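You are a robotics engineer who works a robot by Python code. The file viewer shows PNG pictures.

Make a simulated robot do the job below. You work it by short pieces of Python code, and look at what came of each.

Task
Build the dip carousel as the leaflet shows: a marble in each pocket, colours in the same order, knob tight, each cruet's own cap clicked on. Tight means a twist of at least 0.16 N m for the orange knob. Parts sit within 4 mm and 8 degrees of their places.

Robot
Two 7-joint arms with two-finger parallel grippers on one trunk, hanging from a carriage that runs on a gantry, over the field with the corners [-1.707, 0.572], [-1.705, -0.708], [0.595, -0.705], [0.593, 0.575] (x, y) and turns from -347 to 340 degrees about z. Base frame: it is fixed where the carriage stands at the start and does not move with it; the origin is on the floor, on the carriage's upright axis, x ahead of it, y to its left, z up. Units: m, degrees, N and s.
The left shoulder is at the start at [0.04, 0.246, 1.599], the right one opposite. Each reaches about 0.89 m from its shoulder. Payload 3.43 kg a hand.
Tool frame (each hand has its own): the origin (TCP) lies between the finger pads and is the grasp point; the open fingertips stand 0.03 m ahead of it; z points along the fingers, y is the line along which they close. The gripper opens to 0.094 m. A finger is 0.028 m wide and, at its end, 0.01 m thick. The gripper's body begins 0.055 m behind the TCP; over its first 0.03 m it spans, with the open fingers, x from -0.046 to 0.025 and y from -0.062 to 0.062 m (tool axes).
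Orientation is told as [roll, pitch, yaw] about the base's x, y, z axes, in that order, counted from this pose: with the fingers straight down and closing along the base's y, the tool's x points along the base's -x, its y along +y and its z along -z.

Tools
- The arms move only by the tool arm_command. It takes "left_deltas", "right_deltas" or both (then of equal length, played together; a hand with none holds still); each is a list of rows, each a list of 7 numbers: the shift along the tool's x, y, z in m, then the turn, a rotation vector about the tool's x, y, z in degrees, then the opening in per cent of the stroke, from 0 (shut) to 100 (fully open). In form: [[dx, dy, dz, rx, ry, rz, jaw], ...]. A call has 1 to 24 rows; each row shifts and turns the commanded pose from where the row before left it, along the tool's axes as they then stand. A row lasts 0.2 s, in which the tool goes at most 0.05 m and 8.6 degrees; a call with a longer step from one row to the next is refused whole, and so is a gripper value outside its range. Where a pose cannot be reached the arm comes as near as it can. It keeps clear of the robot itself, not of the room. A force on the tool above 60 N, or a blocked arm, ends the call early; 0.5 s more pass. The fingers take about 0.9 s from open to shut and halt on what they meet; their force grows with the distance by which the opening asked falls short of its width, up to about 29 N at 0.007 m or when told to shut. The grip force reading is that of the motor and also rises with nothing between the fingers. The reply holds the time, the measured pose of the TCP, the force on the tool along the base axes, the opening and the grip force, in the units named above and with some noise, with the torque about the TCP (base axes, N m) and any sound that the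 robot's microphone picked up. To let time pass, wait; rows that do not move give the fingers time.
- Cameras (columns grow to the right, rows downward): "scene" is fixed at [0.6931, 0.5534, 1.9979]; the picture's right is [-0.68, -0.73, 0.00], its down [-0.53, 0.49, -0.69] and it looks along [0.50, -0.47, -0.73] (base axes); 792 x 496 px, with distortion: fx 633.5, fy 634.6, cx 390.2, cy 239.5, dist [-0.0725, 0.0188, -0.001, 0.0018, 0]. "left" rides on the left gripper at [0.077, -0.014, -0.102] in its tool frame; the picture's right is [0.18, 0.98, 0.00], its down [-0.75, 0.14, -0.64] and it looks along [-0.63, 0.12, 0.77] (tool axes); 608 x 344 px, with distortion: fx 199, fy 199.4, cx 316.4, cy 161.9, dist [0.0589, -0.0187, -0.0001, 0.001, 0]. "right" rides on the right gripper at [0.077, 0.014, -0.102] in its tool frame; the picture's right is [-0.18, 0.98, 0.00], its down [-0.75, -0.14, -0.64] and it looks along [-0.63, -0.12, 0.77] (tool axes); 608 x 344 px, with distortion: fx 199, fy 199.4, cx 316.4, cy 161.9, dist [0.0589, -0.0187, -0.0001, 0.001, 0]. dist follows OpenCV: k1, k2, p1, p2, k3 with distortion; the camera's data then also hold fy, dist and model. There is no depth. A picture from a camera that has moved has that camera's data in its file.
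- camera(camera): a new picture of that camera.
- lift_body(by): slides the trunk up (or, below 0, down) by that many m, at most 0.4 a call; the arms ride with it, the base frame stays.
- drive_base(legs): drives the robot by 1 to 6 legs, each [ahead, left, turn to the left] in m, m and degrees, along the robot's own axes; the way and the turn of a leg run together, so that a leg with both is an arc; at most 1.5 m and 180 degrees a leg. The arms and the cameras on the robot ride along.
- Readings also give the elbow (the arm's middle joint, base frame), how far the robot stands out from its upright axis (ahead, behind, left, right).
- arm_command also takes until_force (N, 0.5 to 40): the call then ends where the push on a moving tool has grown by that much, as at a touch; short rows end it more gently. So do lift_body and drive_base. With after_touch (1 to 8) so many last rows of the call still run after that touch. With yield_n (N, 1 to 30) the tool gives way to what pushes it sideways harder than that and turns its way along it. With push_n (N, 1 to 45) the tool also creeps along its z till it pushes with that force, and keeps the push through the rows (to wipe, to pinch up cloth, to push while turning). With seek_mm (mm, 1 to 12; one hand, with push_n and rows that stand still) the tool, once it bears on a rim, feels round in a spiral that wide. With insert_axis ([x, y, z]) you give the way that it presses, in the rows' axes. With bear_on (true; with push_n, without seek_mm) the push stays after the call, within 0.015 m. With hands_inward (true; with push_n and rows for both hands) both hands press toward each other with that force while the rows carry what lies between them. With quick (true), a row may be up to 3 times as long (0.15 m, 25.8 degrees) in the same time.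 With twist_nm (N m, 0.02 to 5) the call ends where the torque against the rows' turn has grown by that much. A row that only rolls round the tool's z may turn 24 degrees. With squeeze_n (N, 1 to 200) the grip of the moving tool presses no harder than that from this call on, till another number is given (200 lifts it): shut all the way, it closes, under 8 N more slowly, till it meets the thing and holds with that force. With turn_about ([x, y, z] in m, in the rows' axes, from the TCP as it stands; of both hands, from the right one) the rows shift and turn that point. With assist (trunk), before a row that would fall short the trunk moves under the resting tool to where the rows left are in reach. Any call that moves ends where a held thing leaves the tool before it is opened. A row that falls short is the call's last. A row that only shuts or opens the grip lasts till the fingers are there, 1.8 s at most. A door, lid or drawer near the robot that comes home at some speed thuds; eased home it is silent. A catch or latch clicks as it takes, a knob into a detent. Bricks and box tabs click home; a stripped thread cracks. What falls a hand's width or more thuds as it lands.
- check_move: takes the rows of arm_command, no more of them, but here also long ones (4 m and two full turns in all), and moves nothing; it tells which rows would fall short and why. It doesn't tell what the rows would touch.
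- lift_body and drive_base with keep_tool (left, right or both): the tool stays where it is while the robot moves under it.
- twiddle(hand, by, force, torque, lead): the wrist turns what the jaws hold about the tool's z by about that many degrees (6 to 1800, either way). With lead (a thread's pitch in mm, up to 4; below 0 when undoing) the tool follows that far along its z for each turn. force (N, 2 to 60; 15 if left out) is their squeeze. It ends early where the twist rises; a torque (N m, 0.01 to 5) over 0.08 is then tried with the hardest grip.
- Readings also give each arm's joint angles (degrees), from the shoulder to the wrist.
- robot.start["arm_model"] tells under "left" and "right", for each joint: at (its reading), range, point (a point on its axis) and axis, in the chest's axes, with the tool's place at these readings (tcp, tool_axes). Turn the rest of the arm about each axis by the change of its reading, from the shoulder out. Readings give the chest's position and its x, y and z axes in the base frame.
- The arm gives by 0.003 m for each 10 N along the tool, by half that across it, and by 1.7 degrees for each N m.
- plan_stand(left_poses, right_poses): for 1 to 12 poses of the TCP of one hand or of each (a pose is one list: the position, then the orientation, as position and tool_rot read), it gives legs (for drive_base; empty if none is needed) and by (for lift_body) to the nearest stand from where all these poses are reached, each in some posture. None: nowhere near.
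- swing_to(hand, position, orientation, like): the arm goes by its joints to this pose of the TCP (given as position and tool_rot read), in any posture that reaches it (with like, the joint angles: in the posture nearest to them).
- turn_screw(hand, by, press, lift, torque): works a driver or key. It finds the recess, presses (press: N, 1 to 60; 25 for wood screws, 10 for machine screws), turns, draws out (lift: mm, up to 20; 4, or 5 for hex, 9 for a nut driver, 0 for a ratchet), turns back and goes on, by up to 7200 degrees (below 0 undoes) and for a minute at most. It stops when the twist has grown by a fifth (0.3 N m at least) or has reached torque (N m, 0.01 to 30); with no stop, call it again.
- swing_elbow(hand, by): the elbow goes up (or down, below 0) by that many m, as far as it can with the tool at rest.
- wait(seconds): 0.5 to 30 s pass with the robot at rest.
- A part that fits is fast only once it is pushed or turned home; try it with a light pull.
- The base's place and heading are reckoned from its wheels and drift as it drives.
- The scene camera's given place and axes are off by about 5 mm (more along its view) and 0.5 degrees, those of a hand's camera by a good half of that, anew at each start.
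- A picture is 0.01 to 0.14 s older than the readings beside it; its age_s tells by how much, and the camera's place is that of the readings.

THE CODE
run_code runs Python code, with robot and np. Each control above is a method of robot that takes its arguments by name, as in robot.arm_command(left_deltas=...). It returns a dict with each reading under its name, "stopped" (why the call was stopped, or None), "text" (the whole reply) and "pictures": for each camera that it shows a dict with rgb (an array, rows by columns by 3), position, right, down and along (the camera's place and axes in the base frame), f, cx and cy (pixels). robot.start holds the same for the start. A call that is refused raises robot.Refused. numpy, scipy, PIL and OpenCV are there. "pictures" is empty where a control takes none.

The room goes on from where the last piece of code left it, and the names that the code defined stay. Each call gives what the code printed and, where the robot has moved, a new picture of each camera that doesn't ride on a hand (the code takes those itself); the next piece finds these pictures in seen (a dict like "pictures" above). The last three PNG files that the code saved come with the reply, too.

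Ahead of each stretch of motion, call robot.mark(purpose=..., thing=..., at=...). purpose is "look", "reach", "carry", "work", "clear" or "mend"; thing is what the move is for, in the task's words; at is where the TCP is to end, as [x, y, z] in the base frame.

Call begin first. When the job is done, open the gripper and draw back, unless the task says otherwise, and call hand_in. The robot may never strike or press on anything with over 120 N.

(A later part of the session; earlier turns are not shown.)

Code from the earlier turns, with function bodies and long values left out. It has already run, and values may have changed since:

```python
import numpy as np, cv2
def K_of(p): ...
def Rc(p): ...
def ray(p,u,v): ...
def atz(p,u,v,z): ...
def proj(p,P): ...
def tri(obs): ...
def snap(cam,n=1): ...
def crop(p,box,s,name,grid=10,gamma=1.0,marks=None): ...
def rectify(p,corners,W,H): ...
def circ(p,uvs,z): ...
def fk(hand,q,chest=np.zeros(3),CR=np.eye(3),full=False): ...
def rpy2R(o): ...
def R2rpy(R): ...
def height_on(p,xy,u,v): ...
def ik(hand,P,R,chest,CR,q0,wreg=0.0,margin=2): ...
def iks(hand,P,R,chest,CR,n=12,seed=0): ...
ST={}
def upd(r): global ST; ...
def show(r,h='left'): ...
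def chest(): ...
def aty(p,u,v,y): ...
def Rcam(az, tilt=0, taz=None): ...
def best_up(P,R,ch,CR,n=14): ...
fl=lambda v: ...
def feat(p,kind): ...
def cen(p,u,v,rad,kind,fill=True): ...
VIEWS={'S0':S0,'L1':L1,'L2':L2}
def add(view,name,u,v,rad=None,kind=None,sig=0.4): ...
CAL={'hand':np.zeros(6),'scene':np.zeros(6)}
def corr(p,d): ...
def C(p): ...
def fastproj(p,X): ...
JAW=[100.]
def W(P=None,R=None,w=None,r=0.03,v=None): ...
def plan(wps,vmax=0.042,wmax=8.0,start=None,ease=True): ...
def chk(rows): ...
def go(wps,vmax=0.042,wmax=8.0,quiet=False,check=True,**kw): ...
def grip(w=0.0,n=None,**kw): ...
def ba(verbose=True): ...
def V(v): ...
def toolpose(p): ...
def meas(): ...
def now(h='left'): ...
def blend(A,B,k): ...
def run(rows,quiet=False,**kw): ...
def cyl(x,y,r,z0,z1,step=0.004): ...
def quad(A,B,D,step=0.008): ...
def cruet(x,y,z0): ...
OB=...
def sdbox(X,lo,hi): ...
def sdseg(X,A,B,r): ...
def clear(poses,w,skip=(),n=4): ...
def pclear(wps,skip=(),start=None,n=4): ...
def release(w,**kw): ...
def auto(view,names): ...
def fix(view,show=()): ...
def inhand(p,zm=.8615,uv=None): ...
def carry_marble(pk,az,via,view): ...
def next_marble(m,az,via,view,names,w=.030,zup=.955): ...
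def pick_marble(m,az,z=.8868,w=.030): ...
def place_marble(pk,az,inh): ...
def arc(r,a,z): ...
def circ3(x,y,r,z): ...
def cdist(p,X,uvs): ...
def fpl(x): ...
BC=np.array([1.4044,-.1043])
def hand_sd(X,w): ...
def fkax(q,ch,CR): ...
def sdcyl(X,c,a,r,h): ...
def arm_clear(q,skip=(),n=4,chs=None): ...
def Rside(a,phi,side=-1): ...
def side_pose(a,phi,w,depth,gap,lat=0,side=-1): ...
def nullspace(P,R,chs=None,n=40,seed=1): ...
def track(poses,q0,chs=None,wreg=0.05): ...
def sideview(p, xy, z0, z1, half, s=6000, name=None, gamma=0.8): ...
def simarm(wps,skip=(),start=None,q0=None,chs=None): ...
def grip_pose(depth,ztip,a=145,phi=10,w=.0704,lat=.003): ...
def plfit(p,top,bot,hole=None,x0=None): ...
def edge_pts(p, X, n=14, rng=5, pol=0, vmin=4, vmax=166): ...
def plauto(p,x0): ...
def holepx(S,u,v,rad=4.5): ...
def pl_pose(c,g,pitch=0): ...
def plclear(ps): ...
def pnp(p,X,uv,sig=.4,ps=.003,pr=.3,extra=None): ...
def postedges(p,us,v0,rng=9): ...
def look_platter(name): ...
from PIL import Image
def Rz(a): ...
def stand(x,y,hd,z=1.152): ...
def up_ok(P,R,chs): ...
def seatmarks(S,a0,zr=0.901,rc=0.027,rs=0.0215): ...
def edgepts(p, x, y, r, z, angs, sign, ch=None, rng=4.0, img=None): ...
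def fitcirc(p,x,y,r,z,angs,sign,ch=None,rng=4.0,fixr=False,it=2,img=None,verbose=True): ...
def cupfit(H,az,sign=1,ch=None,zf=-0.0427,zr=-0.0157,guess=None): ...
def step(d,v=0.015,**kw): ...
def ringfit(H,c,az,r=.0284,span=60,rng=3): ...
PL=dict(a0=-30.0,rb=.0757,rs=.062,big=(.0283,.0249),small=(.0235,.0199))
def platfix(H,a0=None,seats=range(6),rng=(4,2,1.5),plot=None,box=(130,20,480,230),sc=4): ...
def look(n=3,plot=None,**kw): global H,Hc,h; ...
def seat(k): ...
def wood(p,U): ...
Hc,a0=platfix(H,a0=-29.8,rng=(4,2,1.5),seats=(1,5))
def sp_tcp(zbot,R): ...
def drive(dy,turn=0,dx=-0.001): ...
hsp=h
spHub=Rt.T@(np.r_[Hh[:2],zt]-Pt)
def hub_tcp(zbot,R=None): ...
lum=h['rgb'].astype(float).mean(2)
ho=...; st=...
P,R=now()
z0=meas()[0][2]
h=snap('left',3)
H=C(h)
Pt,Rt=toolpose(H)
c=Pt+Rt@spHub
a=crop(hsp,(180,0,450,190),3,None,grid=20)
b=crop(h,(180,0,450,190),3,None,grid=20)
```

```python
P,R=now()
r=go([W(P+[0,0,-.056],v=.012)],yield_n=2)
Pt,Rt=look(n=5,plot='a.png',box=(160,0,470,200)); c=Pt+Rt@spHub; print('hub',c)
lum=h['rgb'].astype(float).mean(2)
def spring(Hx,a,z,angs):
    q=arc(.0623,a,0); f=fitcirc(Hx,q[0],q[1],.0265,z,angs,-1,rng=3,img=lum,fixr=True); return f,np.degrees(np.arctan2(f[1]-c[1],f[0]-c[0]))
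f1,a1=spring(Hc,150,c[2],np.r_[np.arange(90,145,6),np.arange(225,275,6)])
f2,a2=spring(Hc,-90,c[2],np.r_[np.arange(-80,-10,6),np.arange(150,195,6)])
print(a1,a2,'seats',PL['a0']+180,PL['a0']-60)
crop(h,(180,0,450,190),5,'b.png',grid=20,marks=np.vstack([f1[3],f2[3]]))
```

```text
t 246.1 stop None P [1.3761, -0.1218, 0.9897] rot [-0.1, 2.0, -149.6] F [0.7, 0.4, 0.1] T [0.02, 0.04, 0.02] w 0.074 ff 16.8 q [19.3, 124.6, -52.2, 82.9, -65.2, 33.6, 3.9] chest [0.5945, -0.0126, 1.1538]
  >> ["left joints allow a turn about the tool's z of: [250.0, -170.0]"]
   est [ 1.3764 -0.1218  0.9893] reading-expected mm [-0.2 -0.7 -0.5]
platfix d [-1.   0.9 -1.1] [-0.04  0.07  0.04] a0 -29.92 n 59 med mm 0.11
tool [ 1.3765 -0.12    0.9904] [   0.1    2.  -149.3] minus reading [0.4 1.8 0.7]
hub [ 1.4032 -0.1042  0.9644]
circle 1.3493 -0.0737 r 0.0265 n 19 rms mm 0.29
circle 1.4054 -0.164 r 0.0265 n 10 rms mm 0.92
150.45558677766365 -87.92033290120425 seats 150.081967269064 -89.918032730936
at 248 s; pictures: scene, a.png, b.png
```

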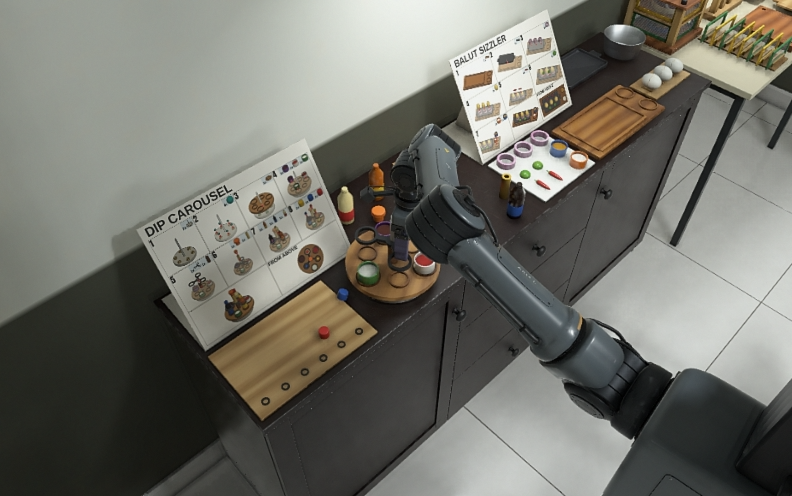

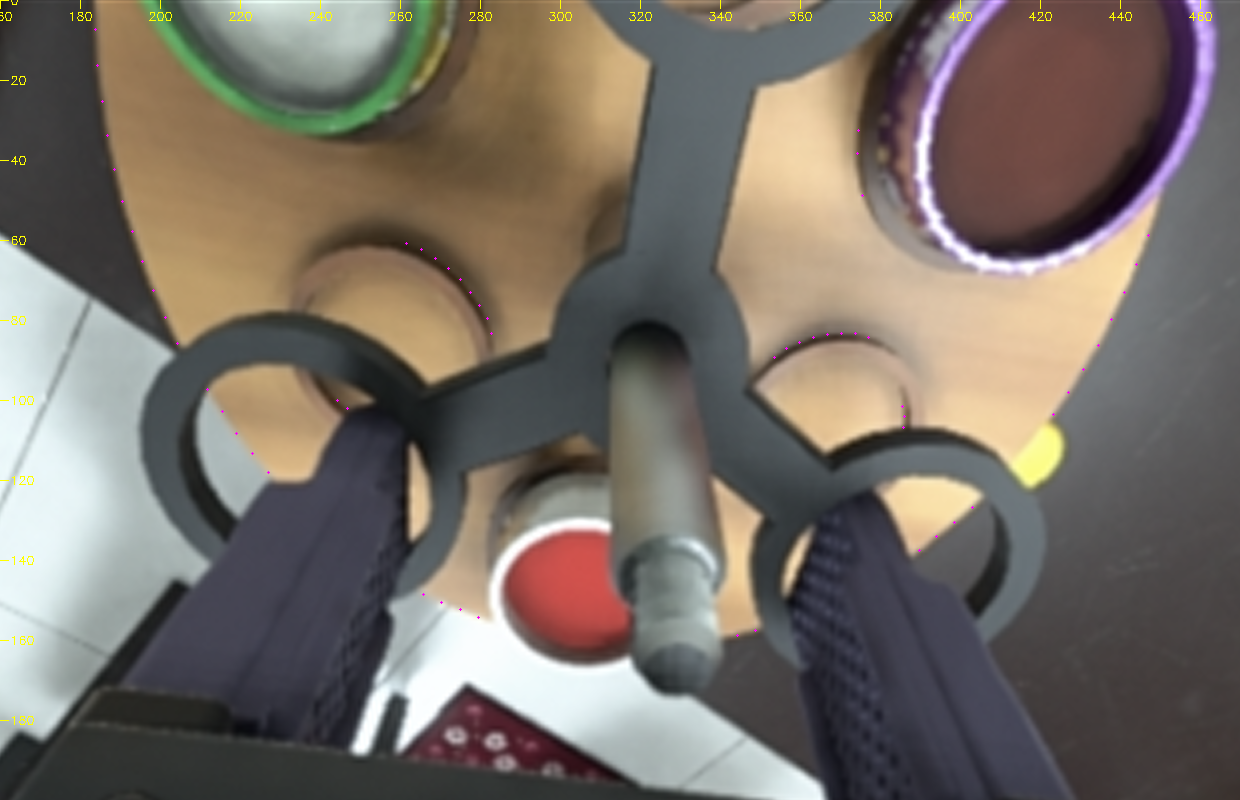

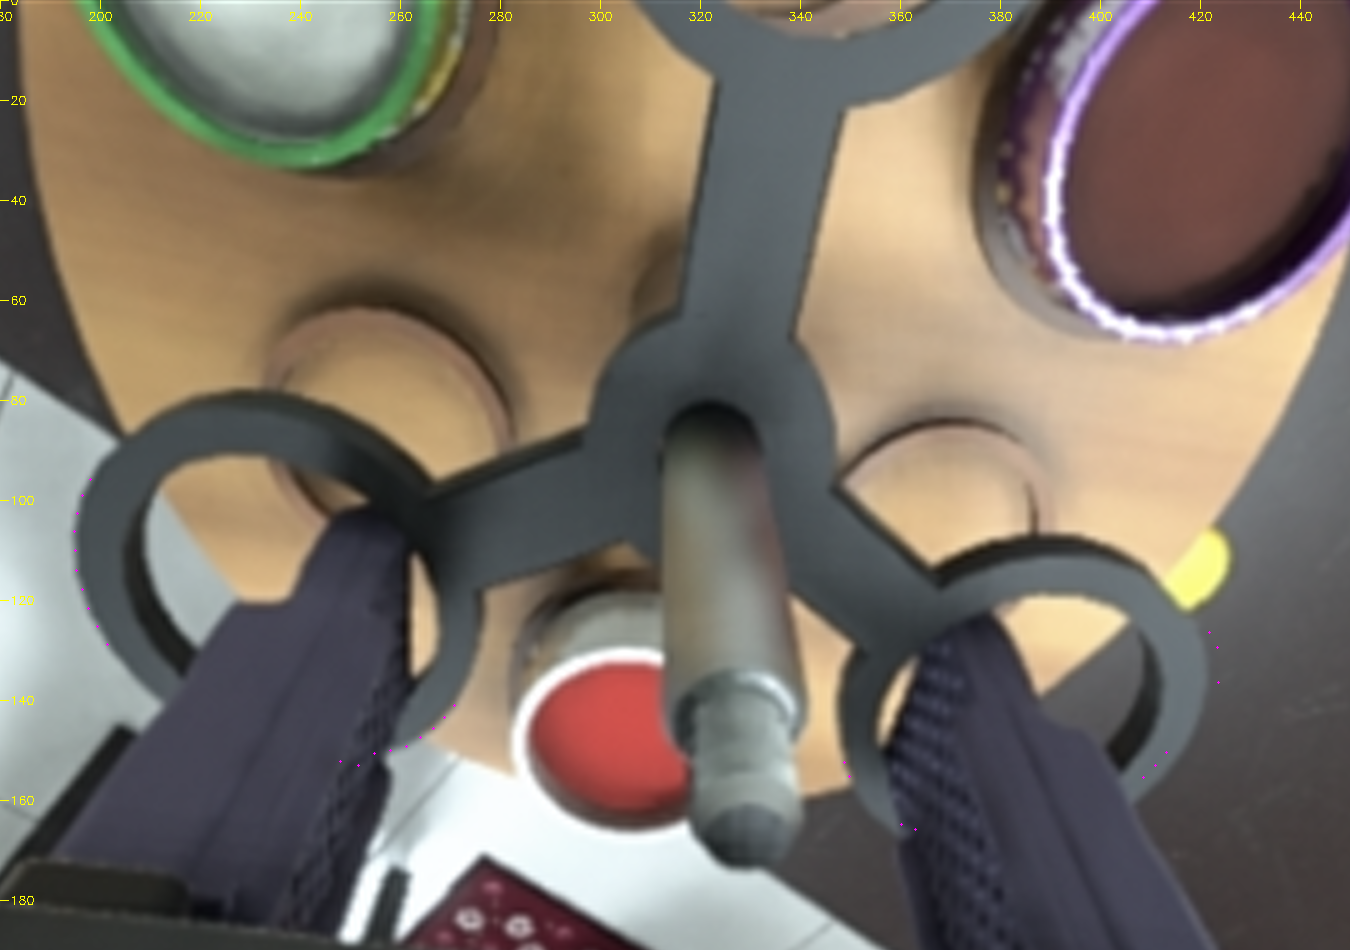

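```python
P,R=now(); left=meas()[0][2]-(0.888+.094); print(left)
r=go([W(P+[0,0,-left-.0015],Rz(-.3)@R,v=.003)],check=False,until_force=3.5)
Pt,Rt=look(n=3); print('hub top',Pt+Rt@spHub)
crop(h,(180,0,450,210),4,'b.png',grid=20)
```

```text
0.00770000000000004
t 251.5 stop None P [1.3758, -0.1206, 0.981] rot [-0.1, 2.0, -149.7] F [-0.3, 0.6, -0.2] T [-0.01, -0.01, 0.01] w 0.074 ff 15.8 q [19.9, 123.8, -53.2, 83.2, -64.5, 32.7, 4.3] chest [0.5944, -0.0126, 1.1538]
  >> ["left joints allow a turn about the tool's z of: [250.0, -170.0]"]
   est [ 1.3763 -0.1214  0.9803] reading-expected mm [-0.3  1.2  0.5]
platfix d [-0.7  1.3 -1.9] [-0.07 -0.05 -0.04] a0 -29.84 n 53 med mm 0.11
tool [ 1.3768 -0.1193  0.9806] [   0.1    2.  -149.3] minus reading [ 1.   1.3 -0.4]
hub top [ 1.4036 -0.1035  0.9546]
at 253 s; pictures: scene, b.png
```

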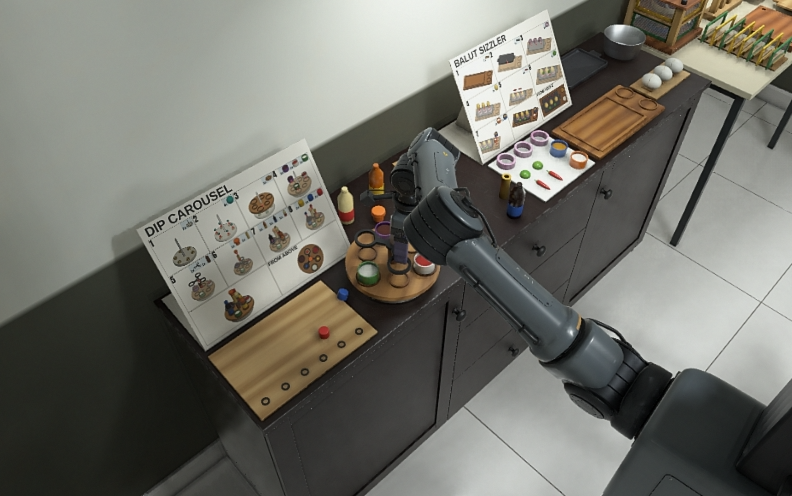

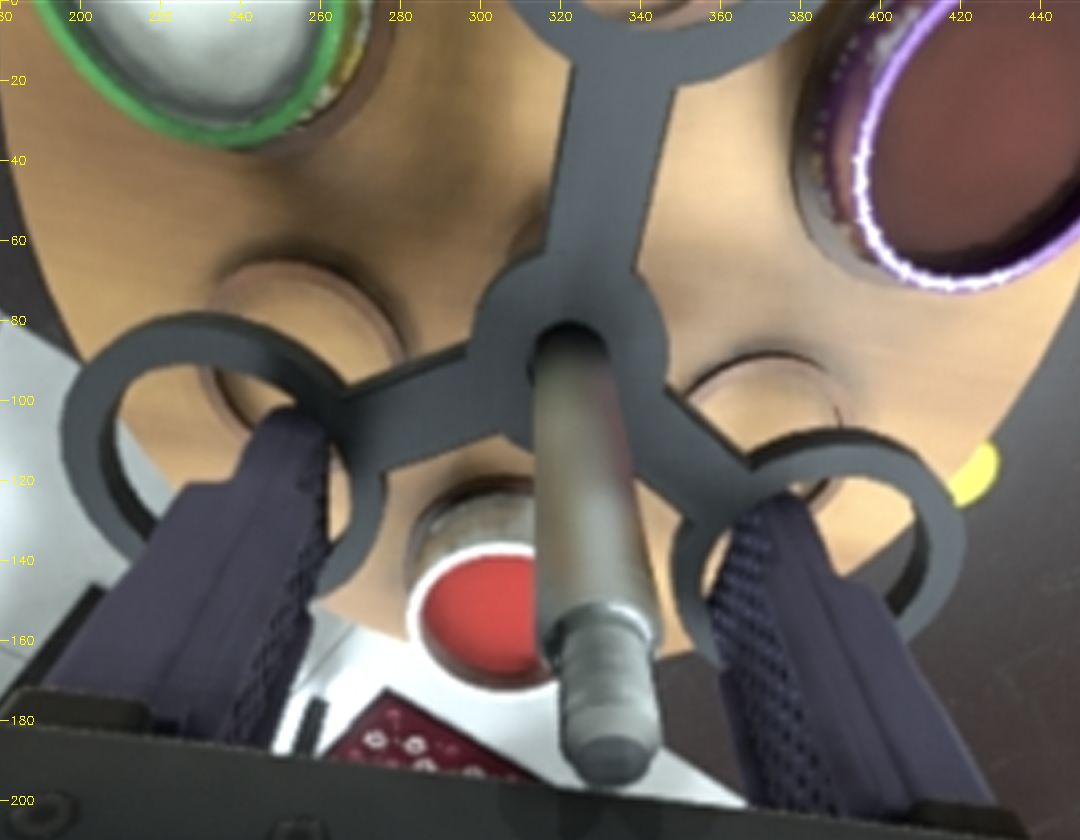

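```python
r=step([0,0,-.002],v=.002,until_force=3.5)
Pt,Rt=look(n=3); print('hub top',Pt+Rt@spHub)
a=crop(hsp,(180,0,450,210),3,None,grid=20); b=crop(h,(180,0,450,210),3,None,grid=20)
Image.fromarray(np.hstack([a,b])).save('a.png')
```

```text
t 255.9 stop stopped in row 2 (left hand): the force on the tool changed by as much as was asked; the commanded pose now lies on the row's line, as far along as the tool got P [1.3765, -0.1221, 0.9803] rot [-0.1, 2.0, -149.7] F [0.4, -0.4, 0.5] T [-0.02, 0.0, -0.03] w 0.074 ff 16.1 q [19.8, 123.7, -53.1, 83.1, -64.5, 32.7, 4.4] chest [0.5945, -0.0126, 1.1538]
  >> ["left joints allow a turn about the tool's z of: [250.0, -170.0]", "stopped in row 2 (left hand): the force on the tool changed by as much as was asked; the commanded pose now lies on the row's line, as far along as the tool got"]
   est [ 1.3768 -0.1221  0.9799] reading-expected mm [ 0.5 -0.7  1.6]
platfix d [-1.2  1.8 -1.4] [-0.25 -0.08 -0.06] a0 -30.53 n 57 med mm 0.17
tool [ 1.3762 -0.1204  0.9799] [   0.1    2.2 -149.4] minus reading [-0.3  1.7 -0.4]
hub top [ 1.4031 -0.1046  0.954 ]
at 257 s; pictures: scene, a.png
```

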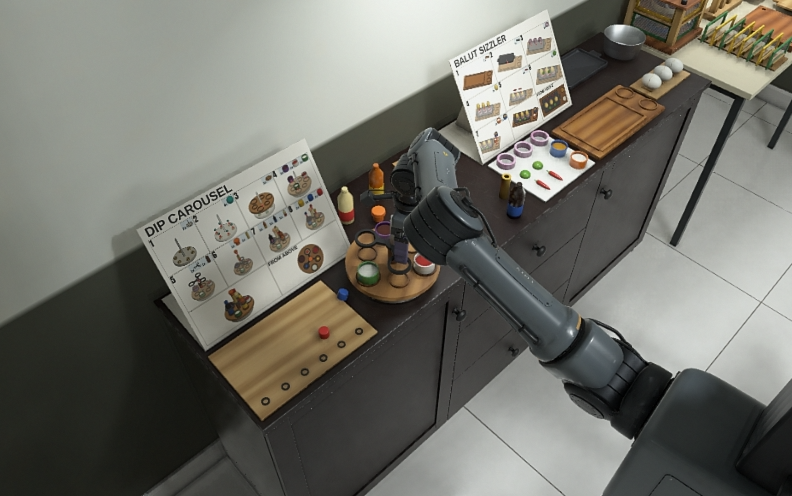

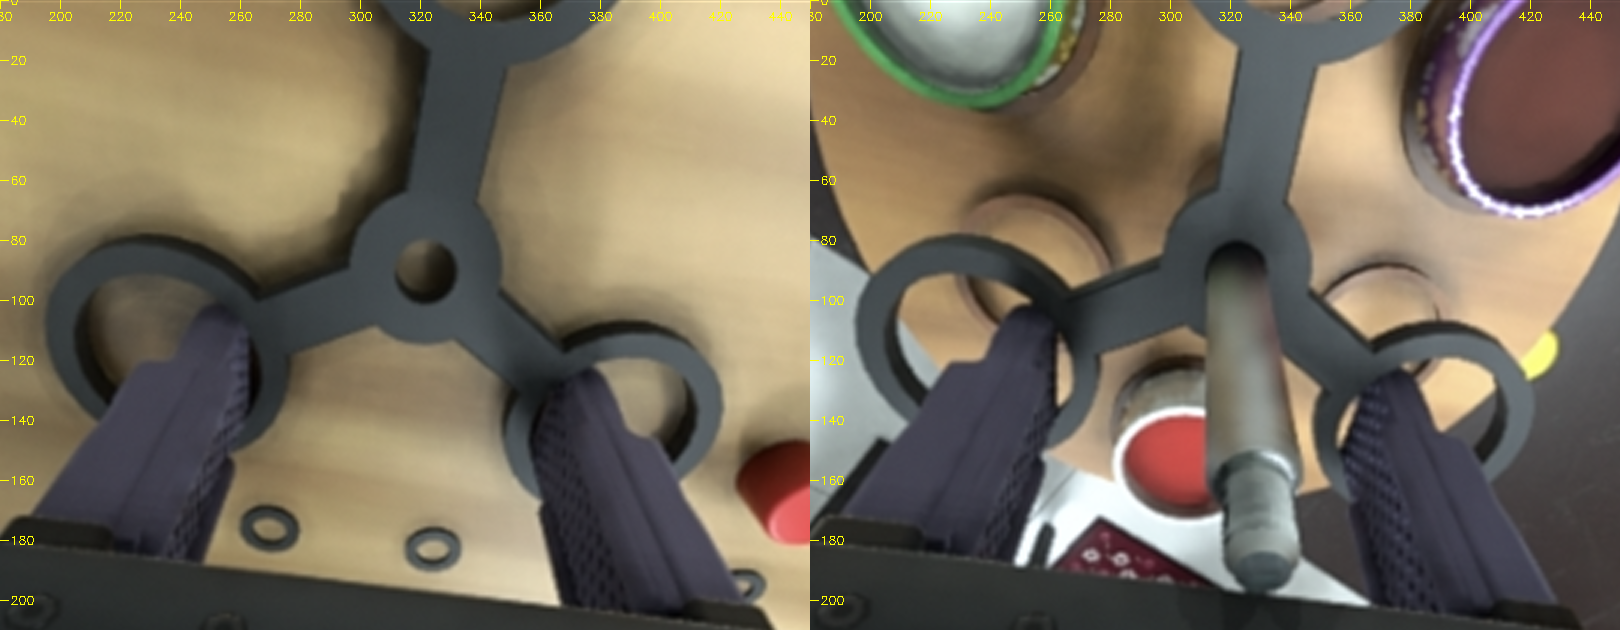

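```python
def spider_ob(a):
    X=[cyl(*arc(.0623,a+120*k,0)[:2],.0265,.947,.954) for k in range(3)]+[cyl(BC[0],BC[1],.016,.947,.954)]
    X+=[np.array([arc(r_,a+120*k,.954) for r_ in np.arange(.016,.036,.004)]) for k in range(3)]
    return np.vstack(X)
OB['spider']=spider_ob(30.3); PL['a0']=-29.9
P,R=now(); u=-R[:,0]*[1,1,0]
wps=[W(P+[0,0,.016]+u*.001,v=.012,r=.008),W(P+u*.012+[0,-.008,.045],w=.08,r=.025),W((1.385,-.20,1.045),Rcam(15),.045)]
JAW0=JAW[0]; JAW[0]=.088/.00094
pc=pclear(wps,n=4,skip=('spider',)); print(pc); tr=simarm(wps)
rows,ps=plan(wps); t=chk(rows); print(len(rows),t); JAW[0]=JAW0
print('during drive',clear([(ps[-1][0]-[0,d,0],ps[-1][1]) for d in np.arange(0,.22,.01)],.045))
assert 'every row' in t
robot.mark(purpose='clear',thing='black spider',at=fl(P+[0,0,.045]))
r=release(.088,quiet=True)
r=go(wps,vmax=.036)
robot.mark(purpose='reach',thing='brass sleeve',at=[1.399,-.501,.918])
r=drive(-.206,dx=0)
sA=snap('scene',6); SA=corr(sA,CAL['scene'])
crop(sA,(335,205,450,310),9,'a.png',gamma=.8,marks=fastproj(SA,np.vstack([circ3(*arc(.0623,30.3+120*k,0)[:2],.0265,.953)[::30] for k in range(3)])))
```

```text
[(0.0038, 'post', 'body', 0), (0.0354, 'brown', 'tip', 0), (0.0405, 'white', 'tip', 0), (0.0445, 'purple', 'tip', 0)]
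arm (0.1054, 'post', 'j6', 0) max err 0.0 end q [ -4. 128. -35.  71. -65.  48. -10.]
6 every row is in reach
during drive [(0.0506, 'post', 'finger', 0), (0.059, 'spider', 'tip', 2), (0.0712, 'cr_blue', 'tip', 21), (0.0825, 'brown', 'tip', 0)]
t 262.4 stop None P [1.3845, -0.1995, 1.046] rot [0.3, -0.2, -165.4] F [-0.1, 0.9, -0.2] T [0.02, 0.0, 0.01] w 0.046 ff 0.1 q [-3.4, 127.0, -34.1, 70.4, -66.6, 47.3, -11.2] chest [0.5945, -0.0127, 1.1538]
  >> ["left joints allow a turn about the tool's z of: [250.0, -190.0]"]
   est [ 1.3849 -0.1998  1.0452] reading-expected mm [-0.2  0.5  0.6]
t 264.4 stop None P [1.3831, -0.4024, 1.0465] rot [0.4, -0.1, -165.8] F [-0.2, -0.5, 0.2] T [-0.01, 0.0, 0.02] w 0.046 ff 0.0 q [-3.3, 127.0, -34.1, 70.5, -66.6, 47.2, -11.1] chest [0.593, -0.2097, 1.1532]
[0.5925, -0.2117, -84.1]
at 264 s; pictures: scene, a.png
```

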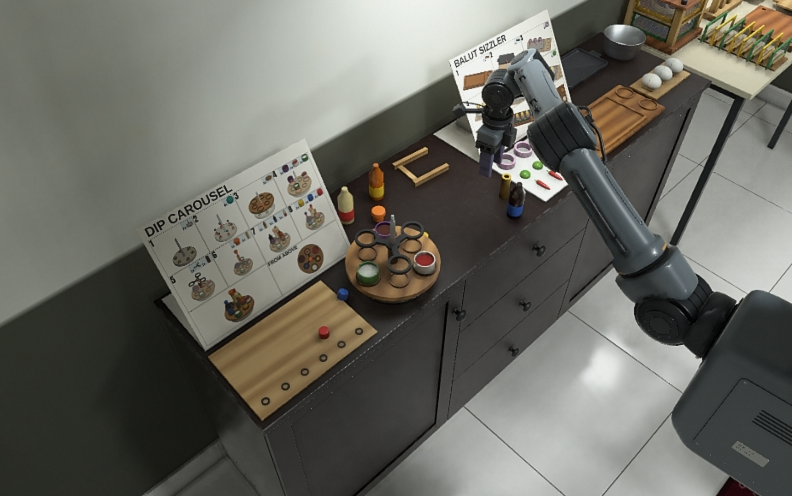

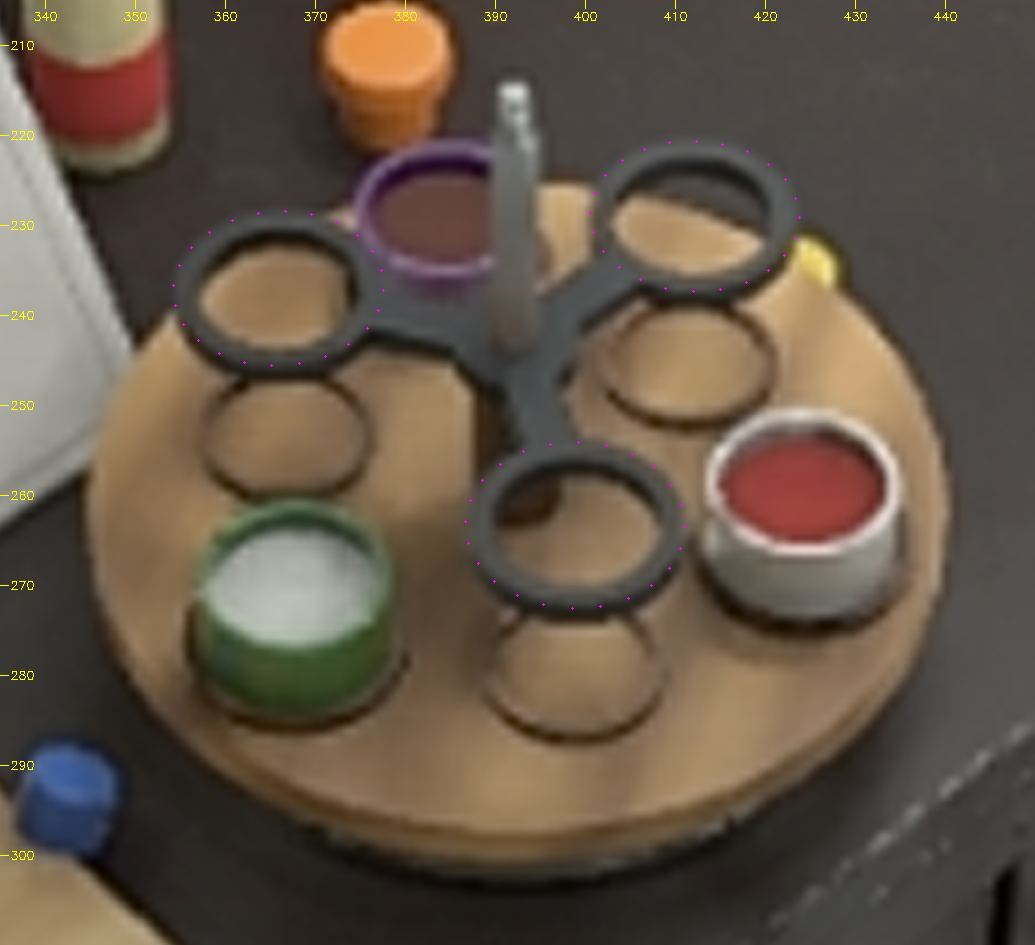

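```python
Rb=Rcam(5)
wps=[W((1.398,-.495,1.0),Rb,.044,r=.025),W((1.399,-.501,.962),v=.026)]
print(pclear(wps+[W((1.399,-.501,.918))],skip=('brass',))); print(chk(plan(wps+[W((1.399,-.501,.918))])[0]))
r=go(wps)
h=snap('left',4); VIEWS['L38']=h; H=C(h); Pt,Rt=toolpose(H); print(Pt)
crop(h,(200,40,440,220),5,'a.png',grid=20,marks=fastproj(H,np.vstack([circ3(1.399,-.5012,.012,.916)[::40],circ3(1.399,-.5012,.012,.847)[::40],circ3(1.336,-.468,.019,.847)[::30]])))
```

```text
[(0.0189, 'cr_blue', 'body', 14), (0.1172, 'leaf2foot', 'tip', 14), (0.1182, 'leaf2', 'tip', 14), (0.1742, 'rails', 'cam', 14)]
every row is in reach
t 265.8 stop None P [1.3992, -0.4996, 0.9626] rot [-0.1, 0.0, -174.8] F [-1.0, -1.4, 0.3] T [0.01, 0.0, -0.01] w 0.0447 ff 0.2 q [-36.3, 124.0, -15.0, 56.8, -52.7, 51.6, -7.9] chest [0.5929, -0.2099, 1.1532]
  >> ["left joints allow a turn about the tool's z of: [260.0, -200.0]"]
   est [ 1.3992 -0.5006  0.9621] reading-expected mm [0.5 1.4 0.2]
[ 1.4009 -0.4997  0.9613]
at 266 s; pictures: scene, a.png
```

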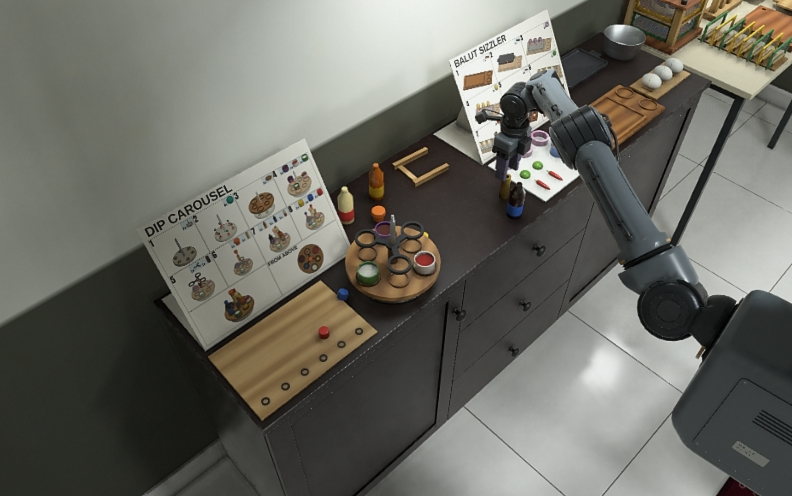

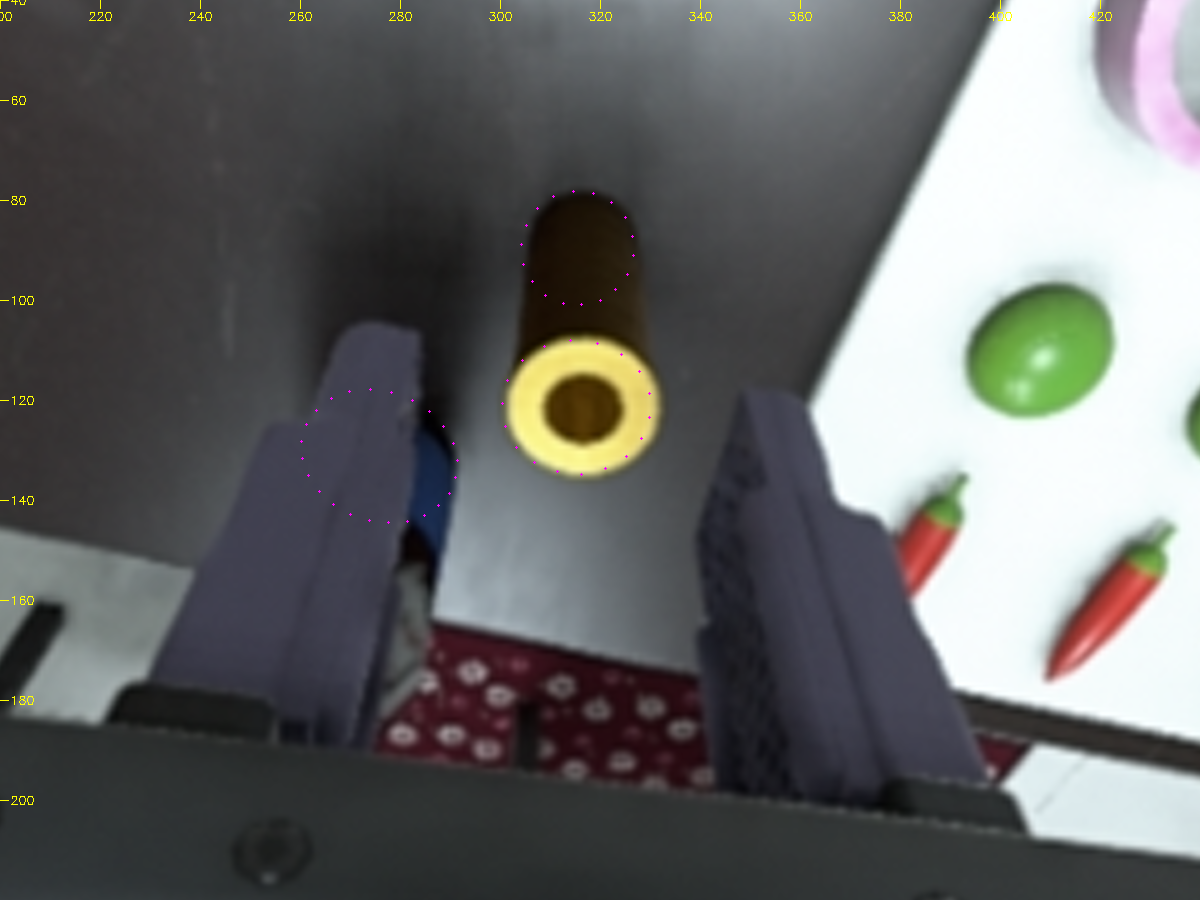

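```python
def tubefit(H,x,y,z,rng=4):
    o=fitcirc(H,x,y,.012,z,np.arange(0,360,10),1,ch=[0,1,0],rng=rng); i=fitcirc(H,o[0],o[1],.0065,z,np.arange(0,360,10),-1,ch=[0,1,0],rng=2.5); return (o[0]+i[0])/2,(o[1]+i[1])/2,o,i
xb,yb,o,i=tubefit(H,1.3993,-.5024,.916)
tg=now()[0]+(np.array([xb,yb,.917])-Pt)*[.85,.85,1]
r=go([W(tg,Rb,v=.024)])
h=snap('left',3); H=C(h); Pt,Rt=toolpose(H)
x,y,o,i=tubefit(H,xb,yb,.916,rng=6); off=Rt.T@(np.array([x,y,.916])-Pt); print('top in tool',(off*1000).round(1))
assert np.abs(off[:2]).max()<.004
r=grip(0,15,quiet=True); print(ST['left_gripper_width'],ST['left_finger_force'],meas()[0],R2rpy(meas()[1])); zpick=meas()[0][2]
h=snap('left',4); hbr=h; H=C(h); Pt,Rt=toolpose(H); print(Pt)
i=fitcirc(H,Pt[0],Pt[1],.0065,.916,np.arange(0,360,10),-1,ch=[0,1,0],rng=4)
o=fitcirc(H,i[0],i[1],.012,.916,np.r_[np.arange(-50,60,10),np.arange(135,240,10)],1,ch=[0,1,0],rng=3)
f=fitcirc(H,i[0],i[1],.012,.847,np.arange(-55,70,10),-1,ch=[0,0,1],rng=3,fixr=True)
print('top',(Rt.T@(np.r_[i[:2],.916]-Pt)*1000).round(1),'foot',(Rt.T@(np.r_[f[:2],.847]-Pt)*1000).round(1))
crop(h,(260,70,370,180),8,'a.png',grid=20,marks=np.vstack([i[3],o[3],f[3]]),gamma=.7)
```

```text
circle 1.3994 -0.5023 r 0.0122 n 36 rms mm 0.06
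circle 1.3994 -0.5023 r 0.0064 n 36 rms mm 0.07
t 266.7 stop None P [1.3957, -0.5014, 0.916] rot [-0.1, 0.0, -174.8] F [0.6, -0.4, -0.2] T [-0.02, 0.03, 0.02] w 0.0447 ff 0.1 q [-40.8, 121.0, -11.2, 58.0, -49.2, 47.5, -4.8] chest [0.5929, -0.2097, 1.1532]
  >> ["left joints allow a turn about the tool's z of: [250.0, -200.0]"]
   est [ 1.3973 -0.5024  0.9171] reading-expected mm [-1.9  1.4 -2.2]
circle 1.3998 -0.5025 r 0.0121 n 36 rms mm 0.09
circle 1.3999 -0.5025 r 0.0063 n 36 rms mm 0.07
top in tool [ 2.5 -0.4 -1. ]
0.0229 14.4 [ 1.3944 -0.5027  0.9169] [  -0.1    0.1 -174.8]
[ 1.3958 -0.5027  0.915 ]
circle 1.3989 -0.5024 r 0.0063 n 36 rms mm 0.06
circle 1.3988 -0.5023 r 0.012 n 22 rms mm 0.26
circle 1.3985 -0.5021 r 0.012 n 13 rms mm 0.11
top [ 3.1 -0.  -1. ] foot [ 2.8 -0.2 68. ]
at 268 s; pictures: scene, a.png
```

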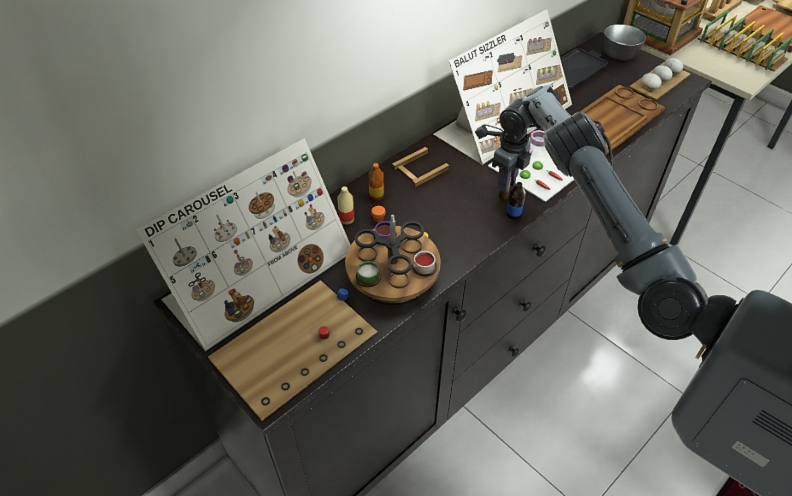

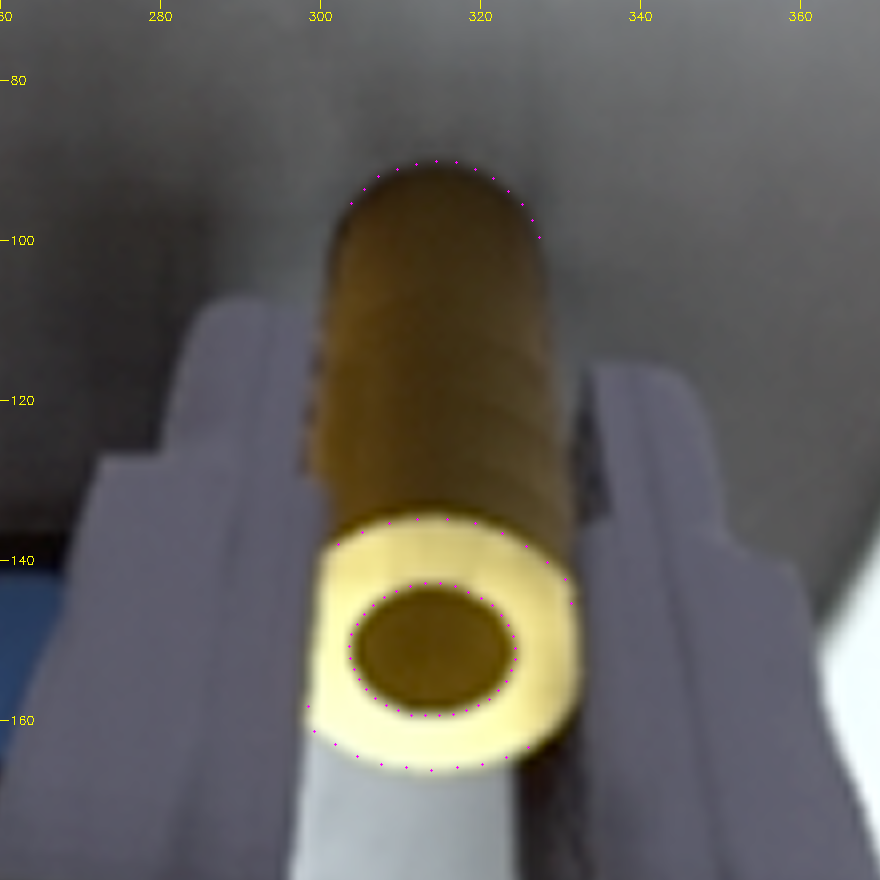

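```python
brFoot=np.array([.0028,-.0001,.068]); brTop=np.array([.003,0,-.001])
Rp=Rcam(0)
def br_tcp(z,R=None): R=Rp if R is None else R; return np.array([BC[0],BC[1],z])-R@brFoot
P,R=now()
wps=[W(P+[.002,.003,.06],r=.03),W((1.402,-.22,1.125),Rp,r=.06),W(br_tcp(1.066),Rp,r=.012),W(br_tcp(1.045),v=.013)]
pc=pclear(wps,skip=('brass',)); print(pc); tr=simarm(wps+[W(br_tcp(.954))],skip=('brass',))
rows,ps=plan(wps+[W(br_tcp(.954))],vmax=.036); t=chk(rows); print(len(rows),t)
_,ps=plan(wps,.008); B=np.array([p+R_@brFoot for p,R_ in ps]); d=np.hypot(B[:,0]-BC[0],B[:,1]-BC[1]); print([(float(round(a,3)),float(round(b,3))) for a,b in zip(d[::6],B[::6,2])])
assert 'every row' in t
robot.mark(purpose='carry',thing='brass sleeve',at=fl(br_tcp(.954)))
r=go(wps,vmax=.036)
Pt,Rt=look(n=6,plot='a.png',box=(200,0,440,180),sc=5); print('foot',Pt+Rt@brFoot, 'raw',toolpose(H)[0]+toolpose(H)[1]@brFoot)
crop(h,(290,45,345,110),14,'b.png',grid=10,gamma=.7,marks=fastproj(H,np.vstack([circ3(*BC[:2],.016,.954)[::30],circ3(*BC[:2],.0066,.954)[::40],circ3(*BC[:2],.006,1.024)[::40]])))
```

```text
[(0.0243, 'cr_blue', 'body', 0), (0.042, 'post', 'tip', 42), (0.127, 'spider', 'tip', 42), (0.1294, 'leaf2foot', 'tip', 0)]
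arm (0.1368, 'cr_blue', 'j6', 0) max err 0.0 end q [ 28. 135. -84.  74. -54.  50. -47.]
19 every row is in reach
[(0.398, 0.854), (0.391, 0.901), (0.355, 0.93), (0.312, 0.953), (0.27, 0.975), (0.228, 0.997), (0.186, 1.02), (0.143, 1.041), (0.097, 1.056), (0.05, 1.062), (0.002, 1.063)]
t 271.8 stop None P [1.4002, -0.1032, 1.1146] rot [0.0, 0.0, 180.0] F [-0.5, -0.9, -1.6] T [-0.01, 0.02, 0.0] w 0.0229 ff 14.1 q [17.2, 139.1, -81.7, 66.5, -57.7, 63.2, -53.5] chest [0.5927, -0.2097, 1.1531]
  >> ["left joints allow a turn about the tool's z of: [220.0, -240.0]"]
   est [ 1.4013 -0.104   1.1134] reading-expected mm [-1.1  1.2  1.2]
platfix d [2.3 3.3 0.2] [-0.56  0.13  0.13] a0 -29.73 n 103 med mm 0.26
tool [ 1.4001 -0.1044  1.1146] [  -0.2    0.4 -179.8] minus reading [-0.1 -1.2  0. ]
foot [ 1.4034 -0.104   1.0467] raw [ 1.4041 -0.1021  1.0453]
at 272 s; pictures: scene, a.png, b.png
```

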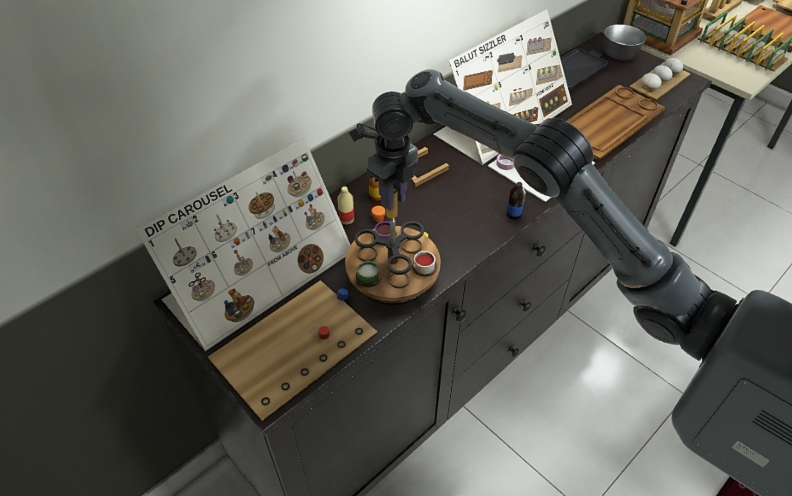

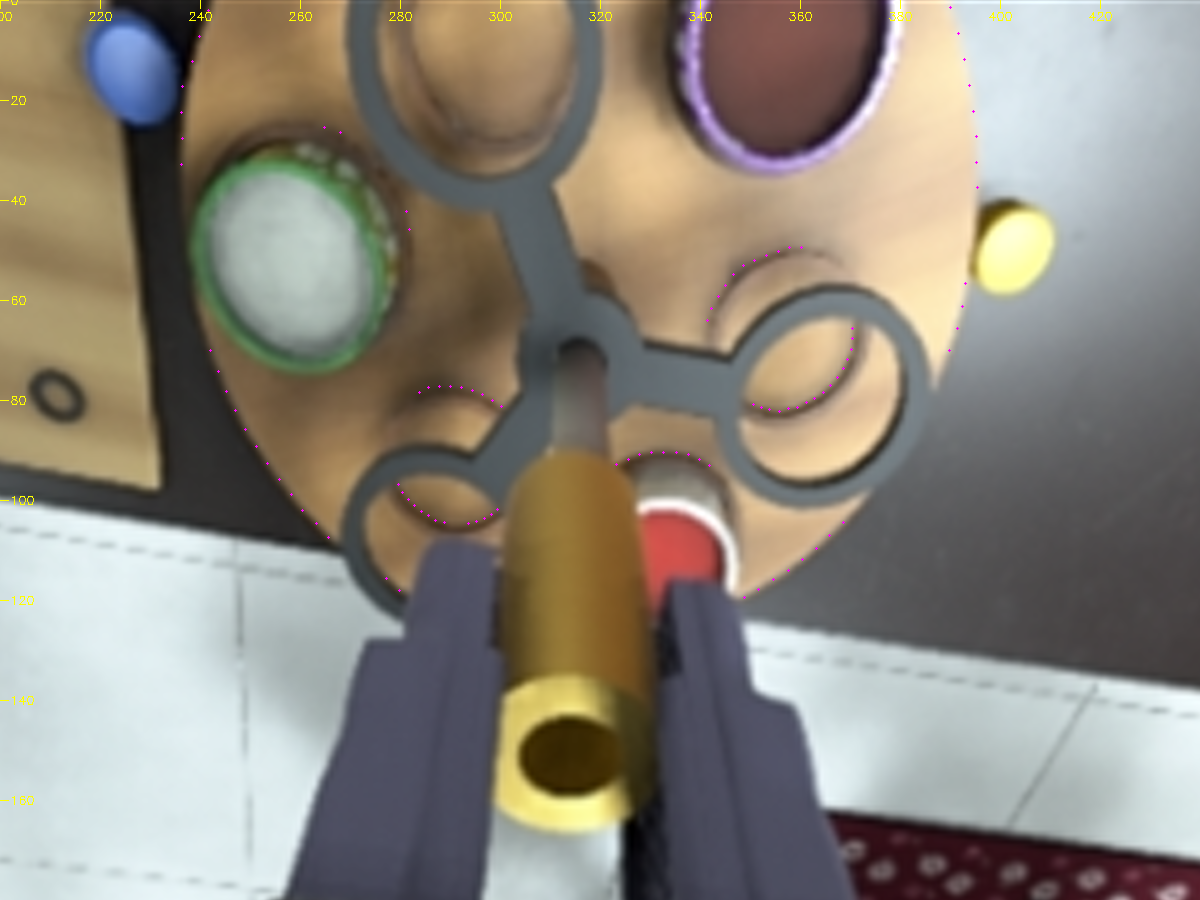

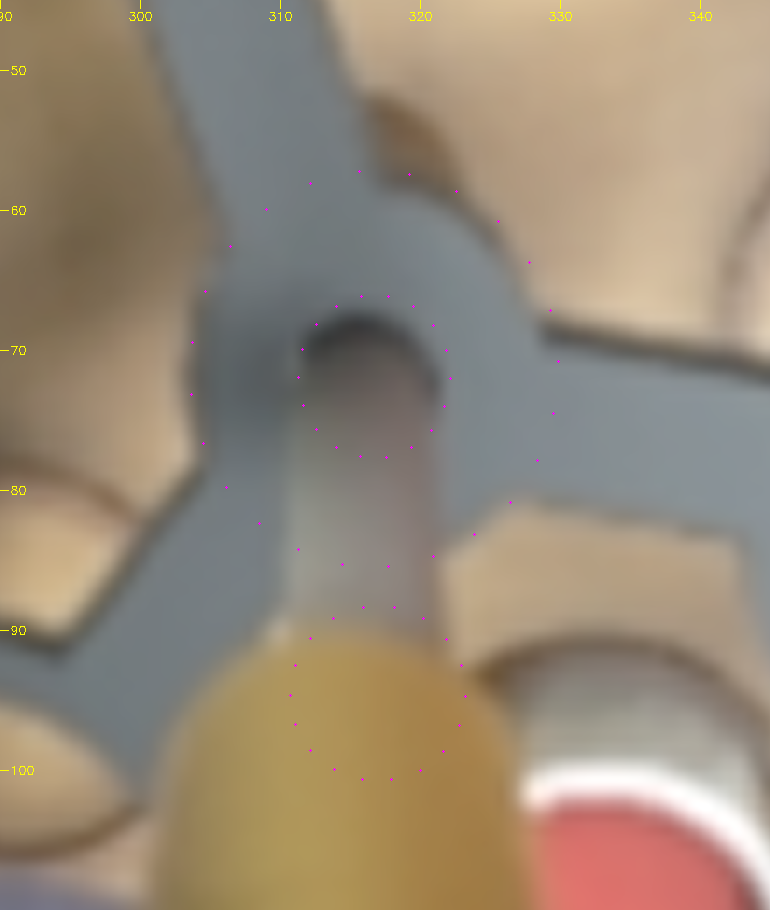

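```python
lum=h['rgb'].astype(float).mean(2); Pt,Rt=toolpose(H); ft=Pt+Rt@brFoot
ho=fitcirc(H,1.4026,-.1031,.0066,.953,np.arange(-60,61,10),-1,rng=2,img=lum,fixr=True)
hb=fitcirc(H,1.4026,-.1031,.016,.953,np.r_[np.arange(-60,0,8),np.arange(62,120,8),np.arange(-180,-122,8)],-1,rng=2,img=h['rgb'][...,0].astype(float)-h['rgb'][...,2])
f=fitcirc(H,ft[0],ft[1],.012,ft[2],np.arange(-50,51,10),-1,ch=[0,0,1],rng=3,fixr=True)
print('foot',ft,'hub-foot',(np.array(hb[:2])-f[:2])*1000,'hole-foot',(np.array(ho[:2])-f[:2])*1000)
crop(h,(290,45,345,110),12,'b.png',grid=10,gamma=.7,marks=np.vstack([ho[3],hb[3],f[3]]))
```

```text
circle 1.4026 -0.1037 r 0.0066 n 13 rms mm 0.13
circle 1.4033 -0.1038 r 0.0161 n 21 rms mm 0.32
circle 1.4041 -0.1027 r 0.012 n 9 rms mm 0.7
foot [ 1.4041 -0.1021  1.0453] hub-foot [-0.8043 -1.0855] hole-foot [-1.4829 -0.912 ]
at 272 s; pictures: b.png
```

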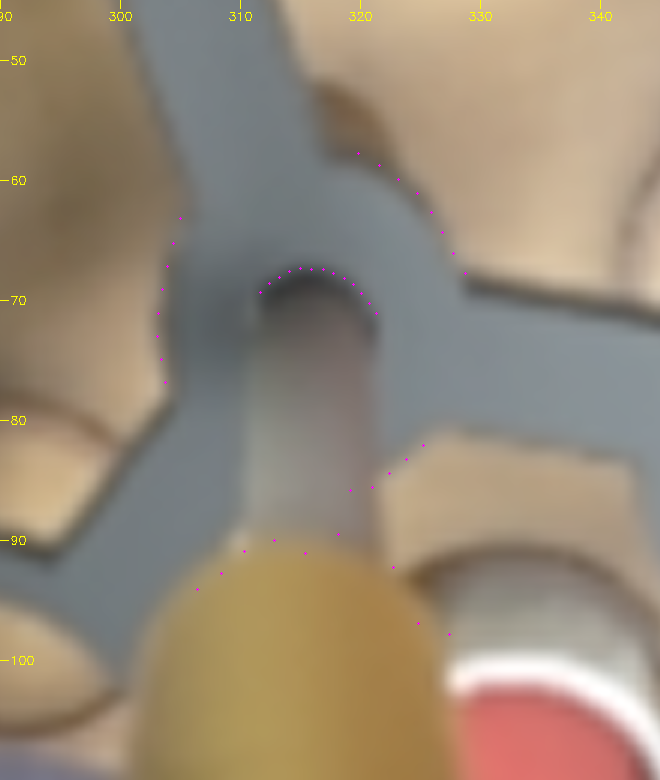

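```python
P,R=now(); z0=meas()[0][2]
r=go([W(P+[-.0009,-.0013,-.006],v=.005,r=0.001),W(P+[-.0009,-.0013,-.033],v=.004)],check=False,until_force=4.5)
print('dropped',z0-meas()[0][2],'foot z',.847+meas()[0][2]-zpick)
h=snap('left',4); H=C(h); Pt,Rt=toolpose(H); ft=Pt+Rt@brFoot; print(ft)
a=crop(hbr,(270,50,360,180),6,None,grid=20,gamma=.7); b=crop(h,(270,50,360,180),6,None,grid=20,gamma=.7)
Image.fromarray(np.hstack([a,b])).save('a.png')
```

```text
t 274.1 stop None P [1.4012, -0.1056, 1.0797] rot [0.0, -0.1, 180.0] F [-1.0, 0.6, -1.3] T [0.08, 0.03, -0.01] w 0.0229 ff 14.4 q [21.4, 137.7, -81.7, 69.7, -57.0, 57.5, -51.2] chest [0.5926, -0.2097, 1.1531]
  >> ["left joints allow a turn about the tool's z of: [210.0, -240.0]"]
   est [ 1.4007 -0.1054  1.08  ] reading-expected mm [ 1.1 -0.3 -1.1]
dropped 0.03489999999999993 foot z 1.0098
[ 1.4052 -0.1051  1.0098]
at 274 s; pictures: scene, a.png
```

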